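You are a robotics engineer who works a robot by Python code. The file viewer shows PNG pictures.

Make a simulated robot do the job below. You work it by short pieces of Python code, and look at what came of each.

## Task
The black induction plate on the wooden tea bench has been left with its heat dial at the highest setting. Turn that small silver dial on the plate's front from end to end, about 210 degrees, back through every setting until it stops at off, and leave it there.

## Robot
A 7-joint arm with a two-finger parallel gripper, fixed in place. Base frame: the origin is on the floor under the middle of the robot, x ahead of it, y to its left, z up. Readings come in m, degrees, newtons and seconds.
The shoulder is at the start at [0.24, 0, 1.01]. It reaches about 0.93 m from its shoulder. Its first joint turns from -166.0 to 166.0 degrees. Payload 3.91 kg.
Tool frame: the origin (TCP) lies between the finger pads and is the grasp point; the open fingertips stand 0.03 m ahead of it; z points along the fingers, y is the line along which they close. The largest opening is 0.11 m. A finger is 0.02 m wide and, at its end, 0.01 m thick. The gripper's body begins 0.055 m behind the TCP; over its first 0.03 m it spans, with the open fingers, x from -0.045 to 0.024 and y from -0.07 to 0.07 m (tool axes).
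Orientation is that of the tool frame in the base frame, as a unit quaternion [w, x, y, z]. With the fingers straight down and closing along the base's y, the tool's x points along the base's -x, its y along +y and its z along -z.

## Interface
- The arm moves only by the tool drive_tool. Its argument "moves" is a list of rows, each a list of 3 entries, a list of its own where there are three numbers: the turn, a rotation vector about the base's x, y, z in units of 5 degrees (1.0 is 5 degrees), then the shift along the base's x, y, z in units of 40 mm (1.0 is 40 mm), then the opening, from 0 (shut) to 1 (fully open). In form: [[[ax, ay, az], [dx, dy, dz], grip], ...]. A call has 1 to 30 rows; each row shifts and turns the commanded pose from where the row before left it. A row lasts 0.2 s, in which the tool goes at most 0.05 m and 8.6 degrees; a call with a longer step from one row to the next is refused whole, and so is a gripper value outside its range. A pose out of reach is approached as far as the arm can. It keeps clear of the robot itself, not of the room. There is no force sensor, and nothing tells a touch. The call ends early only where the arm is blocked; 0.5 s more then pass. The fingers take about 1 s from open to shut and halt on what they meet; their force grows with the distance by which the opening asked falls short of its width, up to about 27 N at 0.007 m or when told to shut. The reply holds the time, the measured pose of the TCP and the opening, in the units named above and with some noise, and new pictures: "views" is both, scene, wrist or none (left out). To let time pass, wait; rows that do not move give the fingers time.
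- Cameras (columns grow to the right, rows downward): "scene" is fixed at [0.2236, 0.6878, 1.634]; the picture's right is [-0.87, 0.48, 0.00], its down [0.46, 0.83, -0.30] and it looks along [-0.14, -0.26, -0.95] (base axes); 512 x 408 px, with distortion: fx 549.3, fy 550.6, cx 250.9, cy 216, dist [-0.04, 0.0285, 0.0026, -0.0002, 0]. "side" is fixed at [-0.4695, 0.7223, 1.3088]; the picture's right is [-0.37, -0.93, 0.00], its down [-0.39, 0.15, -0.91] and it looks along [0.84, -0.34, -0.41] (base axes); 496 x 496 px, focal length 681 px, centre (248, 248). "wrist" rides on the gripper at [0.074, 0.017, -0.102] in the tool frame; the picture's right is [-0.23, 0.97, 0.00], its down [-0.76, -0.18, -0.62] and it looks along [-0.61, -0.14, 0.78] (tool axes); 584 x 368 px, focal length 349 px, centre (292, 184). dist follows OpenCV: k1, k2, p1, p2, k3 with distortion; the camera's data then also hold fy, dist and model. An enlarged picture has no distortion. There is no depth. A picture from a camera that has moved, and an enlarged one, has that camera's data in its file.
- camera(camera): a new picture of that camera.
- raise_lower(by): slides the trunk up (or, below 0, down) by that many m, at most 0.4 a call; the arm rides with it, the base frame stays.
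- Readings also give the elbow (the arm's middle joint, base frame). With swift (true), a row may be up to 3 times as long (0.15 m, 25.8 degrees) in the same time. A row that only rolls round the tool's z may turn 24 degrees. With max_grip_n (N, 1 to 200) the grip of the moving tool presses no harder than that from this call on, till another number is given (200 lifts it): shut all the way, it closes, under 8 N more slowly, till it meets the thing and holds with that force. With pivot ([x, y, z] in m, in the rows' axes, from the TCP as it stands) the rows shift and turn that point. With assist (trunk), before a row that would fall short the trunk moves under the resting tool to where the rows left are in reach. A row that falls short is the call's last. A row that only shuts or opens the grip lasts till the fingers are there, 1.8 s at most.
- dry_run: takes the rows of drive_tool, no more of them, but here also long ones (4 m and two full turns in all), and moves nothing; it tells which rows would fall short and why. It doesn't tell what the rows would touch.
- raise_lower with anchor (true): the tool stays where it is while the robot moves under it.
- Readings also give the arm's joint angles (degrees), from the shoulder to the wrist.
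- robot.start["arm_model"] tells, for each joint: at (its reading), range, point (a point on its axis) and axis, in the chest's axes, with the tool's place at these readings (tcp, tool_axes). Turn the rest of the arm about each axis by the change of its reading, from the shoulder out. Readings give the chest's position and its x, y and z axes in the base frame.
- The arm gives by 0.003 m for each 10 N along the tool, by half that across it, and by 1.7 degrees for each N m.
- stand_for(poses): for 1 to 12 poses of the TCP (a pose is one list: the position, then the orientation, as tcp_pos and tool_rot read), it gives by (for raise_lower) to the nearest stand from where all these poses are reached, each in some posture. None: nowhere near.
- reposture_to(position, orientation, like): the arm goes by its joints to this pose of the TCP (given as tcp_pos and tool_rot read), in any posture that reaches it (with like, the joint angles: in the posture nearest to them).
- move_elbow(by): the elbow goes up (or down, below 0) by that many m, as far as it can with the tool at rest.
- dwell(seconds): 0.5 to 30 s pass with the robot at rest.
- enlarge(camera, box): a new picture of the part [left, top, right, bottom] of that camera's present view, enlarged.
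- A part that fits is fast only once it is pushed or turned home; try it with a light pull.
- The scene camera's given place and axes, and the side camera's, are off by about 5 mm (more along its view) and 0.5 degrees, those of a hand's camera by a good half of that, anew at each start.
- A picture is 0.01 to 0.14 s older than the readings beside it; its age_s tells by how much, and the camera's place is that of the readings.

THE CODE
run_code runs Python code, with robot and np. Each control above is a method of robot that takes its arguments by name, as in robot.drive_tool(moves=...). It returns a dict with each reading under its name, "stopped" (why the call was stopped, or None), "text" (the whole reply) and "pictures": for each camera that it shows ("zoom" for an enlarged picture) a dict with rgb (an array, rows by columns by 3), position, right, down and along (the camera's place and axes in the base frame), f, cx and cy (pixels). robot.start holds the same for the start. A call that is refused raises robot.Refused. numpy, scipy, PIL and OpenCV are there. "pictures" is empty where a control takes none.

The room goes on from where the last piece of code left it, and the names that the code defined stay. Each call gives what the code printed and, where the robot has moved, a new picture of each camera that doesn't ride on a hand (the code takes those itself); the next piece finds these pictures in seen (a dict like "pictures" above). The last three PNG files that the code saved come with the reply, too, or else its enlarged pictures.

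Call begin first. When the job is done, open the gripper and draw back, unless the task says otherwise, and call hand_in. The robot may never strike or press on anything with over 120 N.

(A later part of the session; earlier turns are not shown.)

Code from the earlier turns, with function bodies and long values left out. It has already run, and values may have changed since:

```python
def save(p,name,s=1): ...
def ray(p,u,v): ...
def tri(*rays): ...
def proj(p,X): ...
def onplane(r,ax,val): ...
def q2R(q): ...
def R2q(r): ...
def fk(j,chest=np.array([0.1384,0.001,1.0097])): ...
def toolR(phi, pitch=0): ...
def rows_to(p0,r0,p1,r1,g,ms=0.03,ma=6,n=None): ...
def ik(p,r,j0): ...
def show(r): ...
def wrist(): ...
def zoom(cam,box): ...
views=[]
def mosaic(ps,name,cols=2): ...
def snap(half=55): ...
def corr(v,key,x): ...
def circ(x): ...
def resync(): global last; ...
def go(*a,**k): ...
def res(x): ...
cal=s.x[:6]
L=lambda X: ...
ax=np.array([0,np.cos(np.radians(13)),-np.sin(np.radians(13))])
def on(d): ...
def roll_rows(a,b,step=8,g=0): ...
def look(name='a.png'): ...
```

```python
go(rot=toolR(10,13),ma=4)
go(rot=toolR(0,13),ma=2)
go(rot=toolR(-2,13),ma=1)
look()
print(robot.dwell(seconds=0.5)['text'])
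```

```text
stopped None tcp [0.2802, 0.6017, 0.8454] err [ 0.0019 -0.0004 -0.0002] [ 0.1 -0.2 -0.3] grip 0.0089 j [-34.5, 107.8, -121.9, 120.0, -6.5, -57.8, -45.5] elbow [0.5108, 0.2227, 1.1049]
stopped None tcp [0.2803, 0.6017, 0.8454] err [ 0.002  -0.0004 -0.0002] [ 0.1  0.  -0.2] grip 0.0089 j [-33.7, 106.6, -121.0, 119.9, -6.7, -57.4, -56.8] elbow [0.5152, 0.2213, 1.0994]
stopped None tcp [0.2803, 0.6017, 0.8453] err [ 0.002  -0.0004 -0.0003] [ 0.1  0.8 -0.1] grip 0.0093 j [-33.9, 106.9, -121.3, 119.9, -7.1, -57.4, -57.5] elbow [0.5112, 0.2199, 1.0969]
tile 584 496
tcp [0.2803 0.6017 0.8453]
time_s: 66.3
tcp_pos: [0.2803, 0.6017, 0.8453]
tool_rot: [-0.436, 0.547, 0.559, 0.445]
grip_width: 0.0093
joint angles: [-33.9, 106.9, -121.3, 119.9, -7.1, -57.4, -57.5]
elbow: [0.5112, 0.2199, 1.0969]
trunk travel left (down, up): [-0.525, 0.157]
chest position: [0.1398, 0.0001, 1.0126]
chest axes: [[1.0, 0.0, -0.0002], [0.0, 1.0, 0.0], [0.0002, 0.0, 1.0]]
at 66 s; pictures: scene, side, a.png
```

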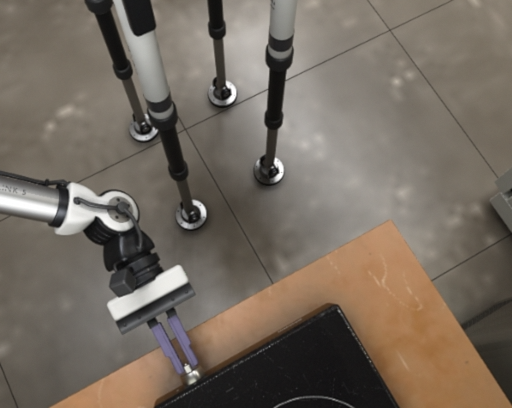

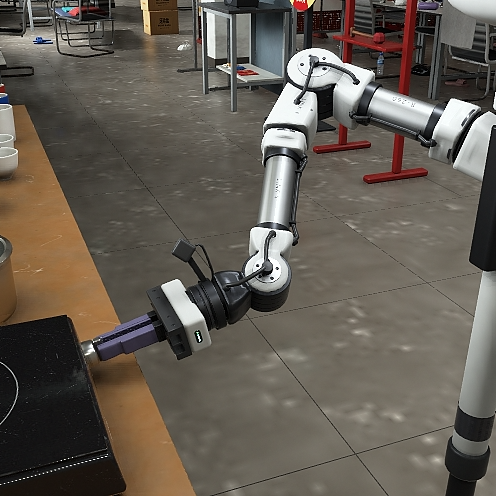

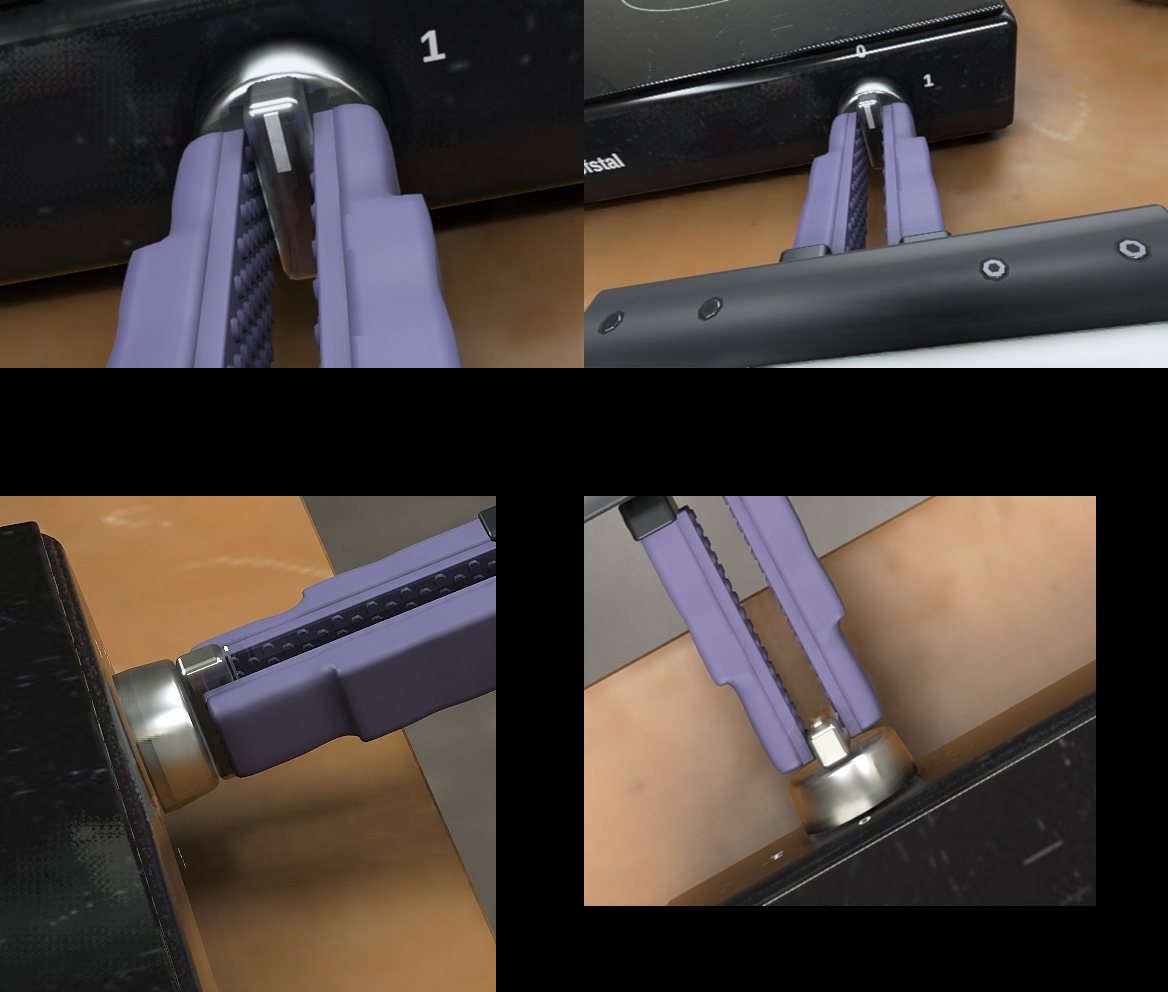

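```python
go(rot=toolR(-0.7,13),ma=1)
go(g=0.3,n=1);robot.dwell(seconds=0.5)
go(on(0.075),ms=0.008)
go(on(0.12),toolR(0,13),ms=0.015)
z=snap(65);save(z,'a.png',1.5)
p=corr(views[-1],'z',cal)
g_=z['rgb'].astype(int).min(2)
cpt=proj(p,on(0.0264)+0.0107*np.cross([1,0,0],ax));print('expected pointer centre',cpt)
save(views[-1]['full'],'b.png',1.5)
```

```text
stopped None tcp [0.2802, 0.6017, 0.8454] err [ 0.0019 -0.0004 -0.0002] [ 0.1  0.1 -0.4] grip 0.009 j [-33.9, 106.7, -121.1, 119.9, -6.8, -57.6, -57.3] elbow [0.5167, 0.2184, 1.0994]
stopped None tcp [0.2786, 0.6014, 0.846] err [ 0.0003 -0.0007  0.0004] [0.1 0.1 0. ] grip 0.0326 j [-33.8, 106.7, -121.0, 120.0, -7.0, -57.2, -57.2] elbow [0.5167, 0.2184, 1.0994]
stopped None tcp [0.2788, 0.5753, 0.8519] err [ 0.0005  0.001  -0.0001] [0.1 0.1 0.1] grip 0.0326 j [-29.6, 105.6, -118.5, 125.4, -6.9, -59.4, -60.8] elbow [0.5301, 0.198, 1.0906]
stopped None tcp [0.2784, 0.5305, 0.8616] err [ 0.0001  0.     -0.0005] [ 0.4 -0.2  0.3] grip 0.0326 j [-24.9, 106.9, -117.8, 133.6, -8.0, -62.9, -60.9] elbow [0.5467, 0.1776, 1.0995]
expected pointer centre [275.9079 138.9751]
at 71 s; pictures: scene, side, a.png, b.png
```

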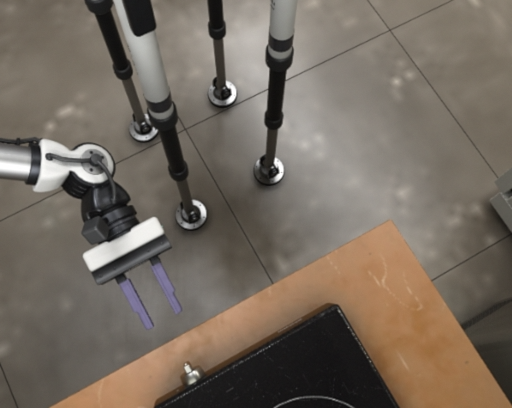

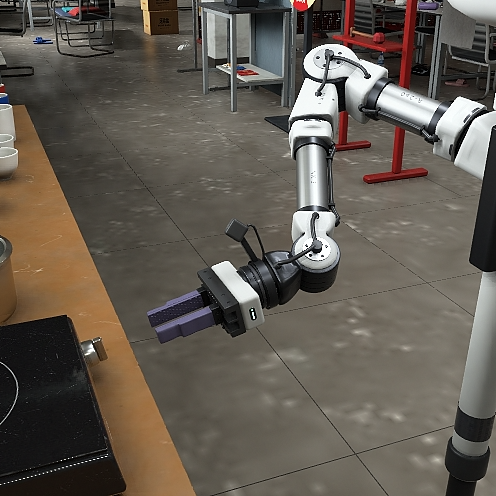

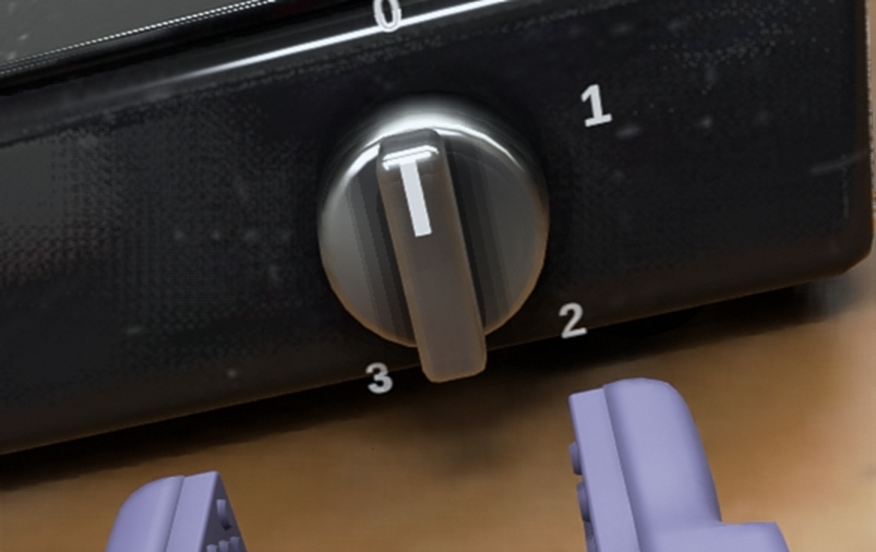

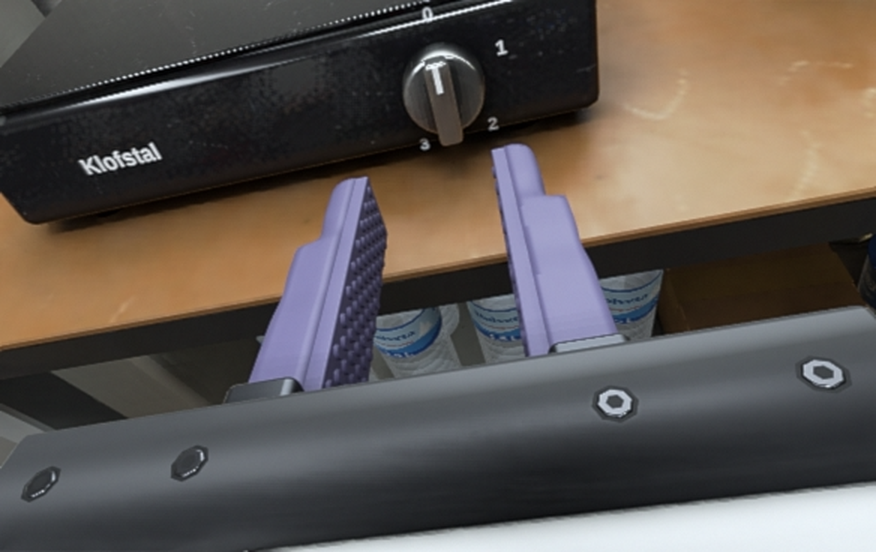

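```python
def hit(u,v,d):
    o,dd=ray(p,u/1.5,v/1.5);t=((on(d)-o)@ax)/(dd@ax);return o+t*dd
up=np.cross([1,0,0],ax)
a=hit(409,158,0.0262);b=hit(457,378,0.0255);i_=hit(424,235,0.0262)
print('bar angle',np.degrees(np.arctan2((a-b)[0],(a-b)@up)),'pointer',np.degrees(np.arctan2((a-i_)[0],(a-i_)@up)))
go([0.28,0.50,0.92],toolR(0,13),dry=True)
go([0.28,0.50,0.92],toolR(0,13))
go(g=1.0,n=1,max_grip_n=200)
robot.dwell(seconds=3)
z=snap(45);save(z,'a.png',1.5);save(views[-1]['full'],'b.png',1.5)
```

```text
bar angle 0.6914128676152312 pointer 1.9209208676312497
every row is in reach
stopped None tcp [0.2786, 0.4992, 0.9198] err [-0.0014 -0.0008 -0.0002] [ 0.3 -0.1  0.3] grip 0.0326 j [-16.2, 108.9, -106.8, 141.2, 0.8, -61.7, -68.4] elbow [0.5622, 0.1277, 1.1187]
stopped None tcp [0.279, 0.4996, 0.9195] err [-0.001  -0.0004 -0.0005] [ 0.3 -0.1  0.2] grip 0.11 j [-16.4, 108.8, -106.9, 141.2, 0.8, -61.9, -68.3] elbow [0.5622, 0.1277, 1.1187]
at 77 s; pictures: scene, side, a.png, b.png
```

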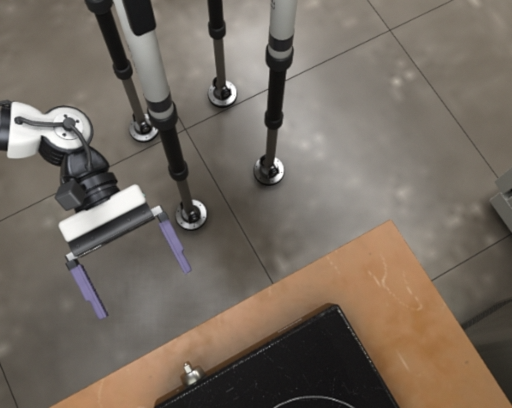

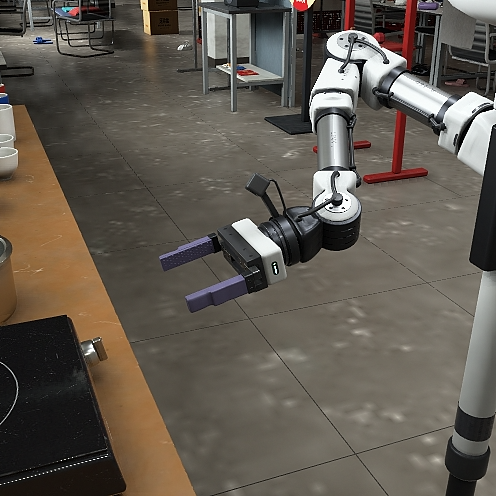

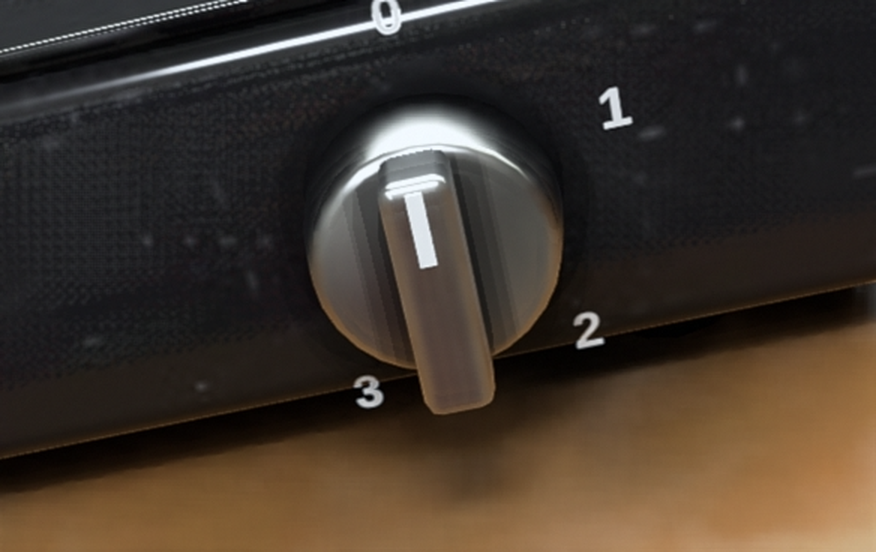

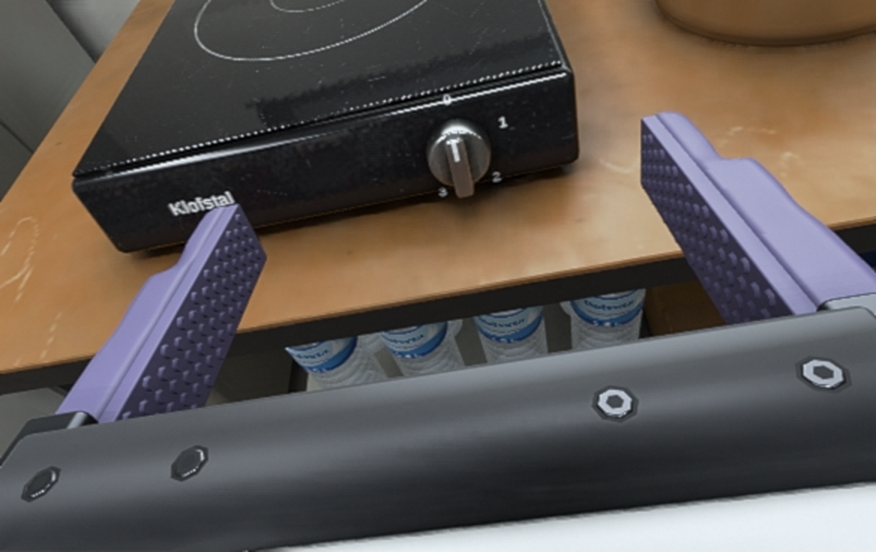

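Request:
hand_in()

```text
Handed in.
```

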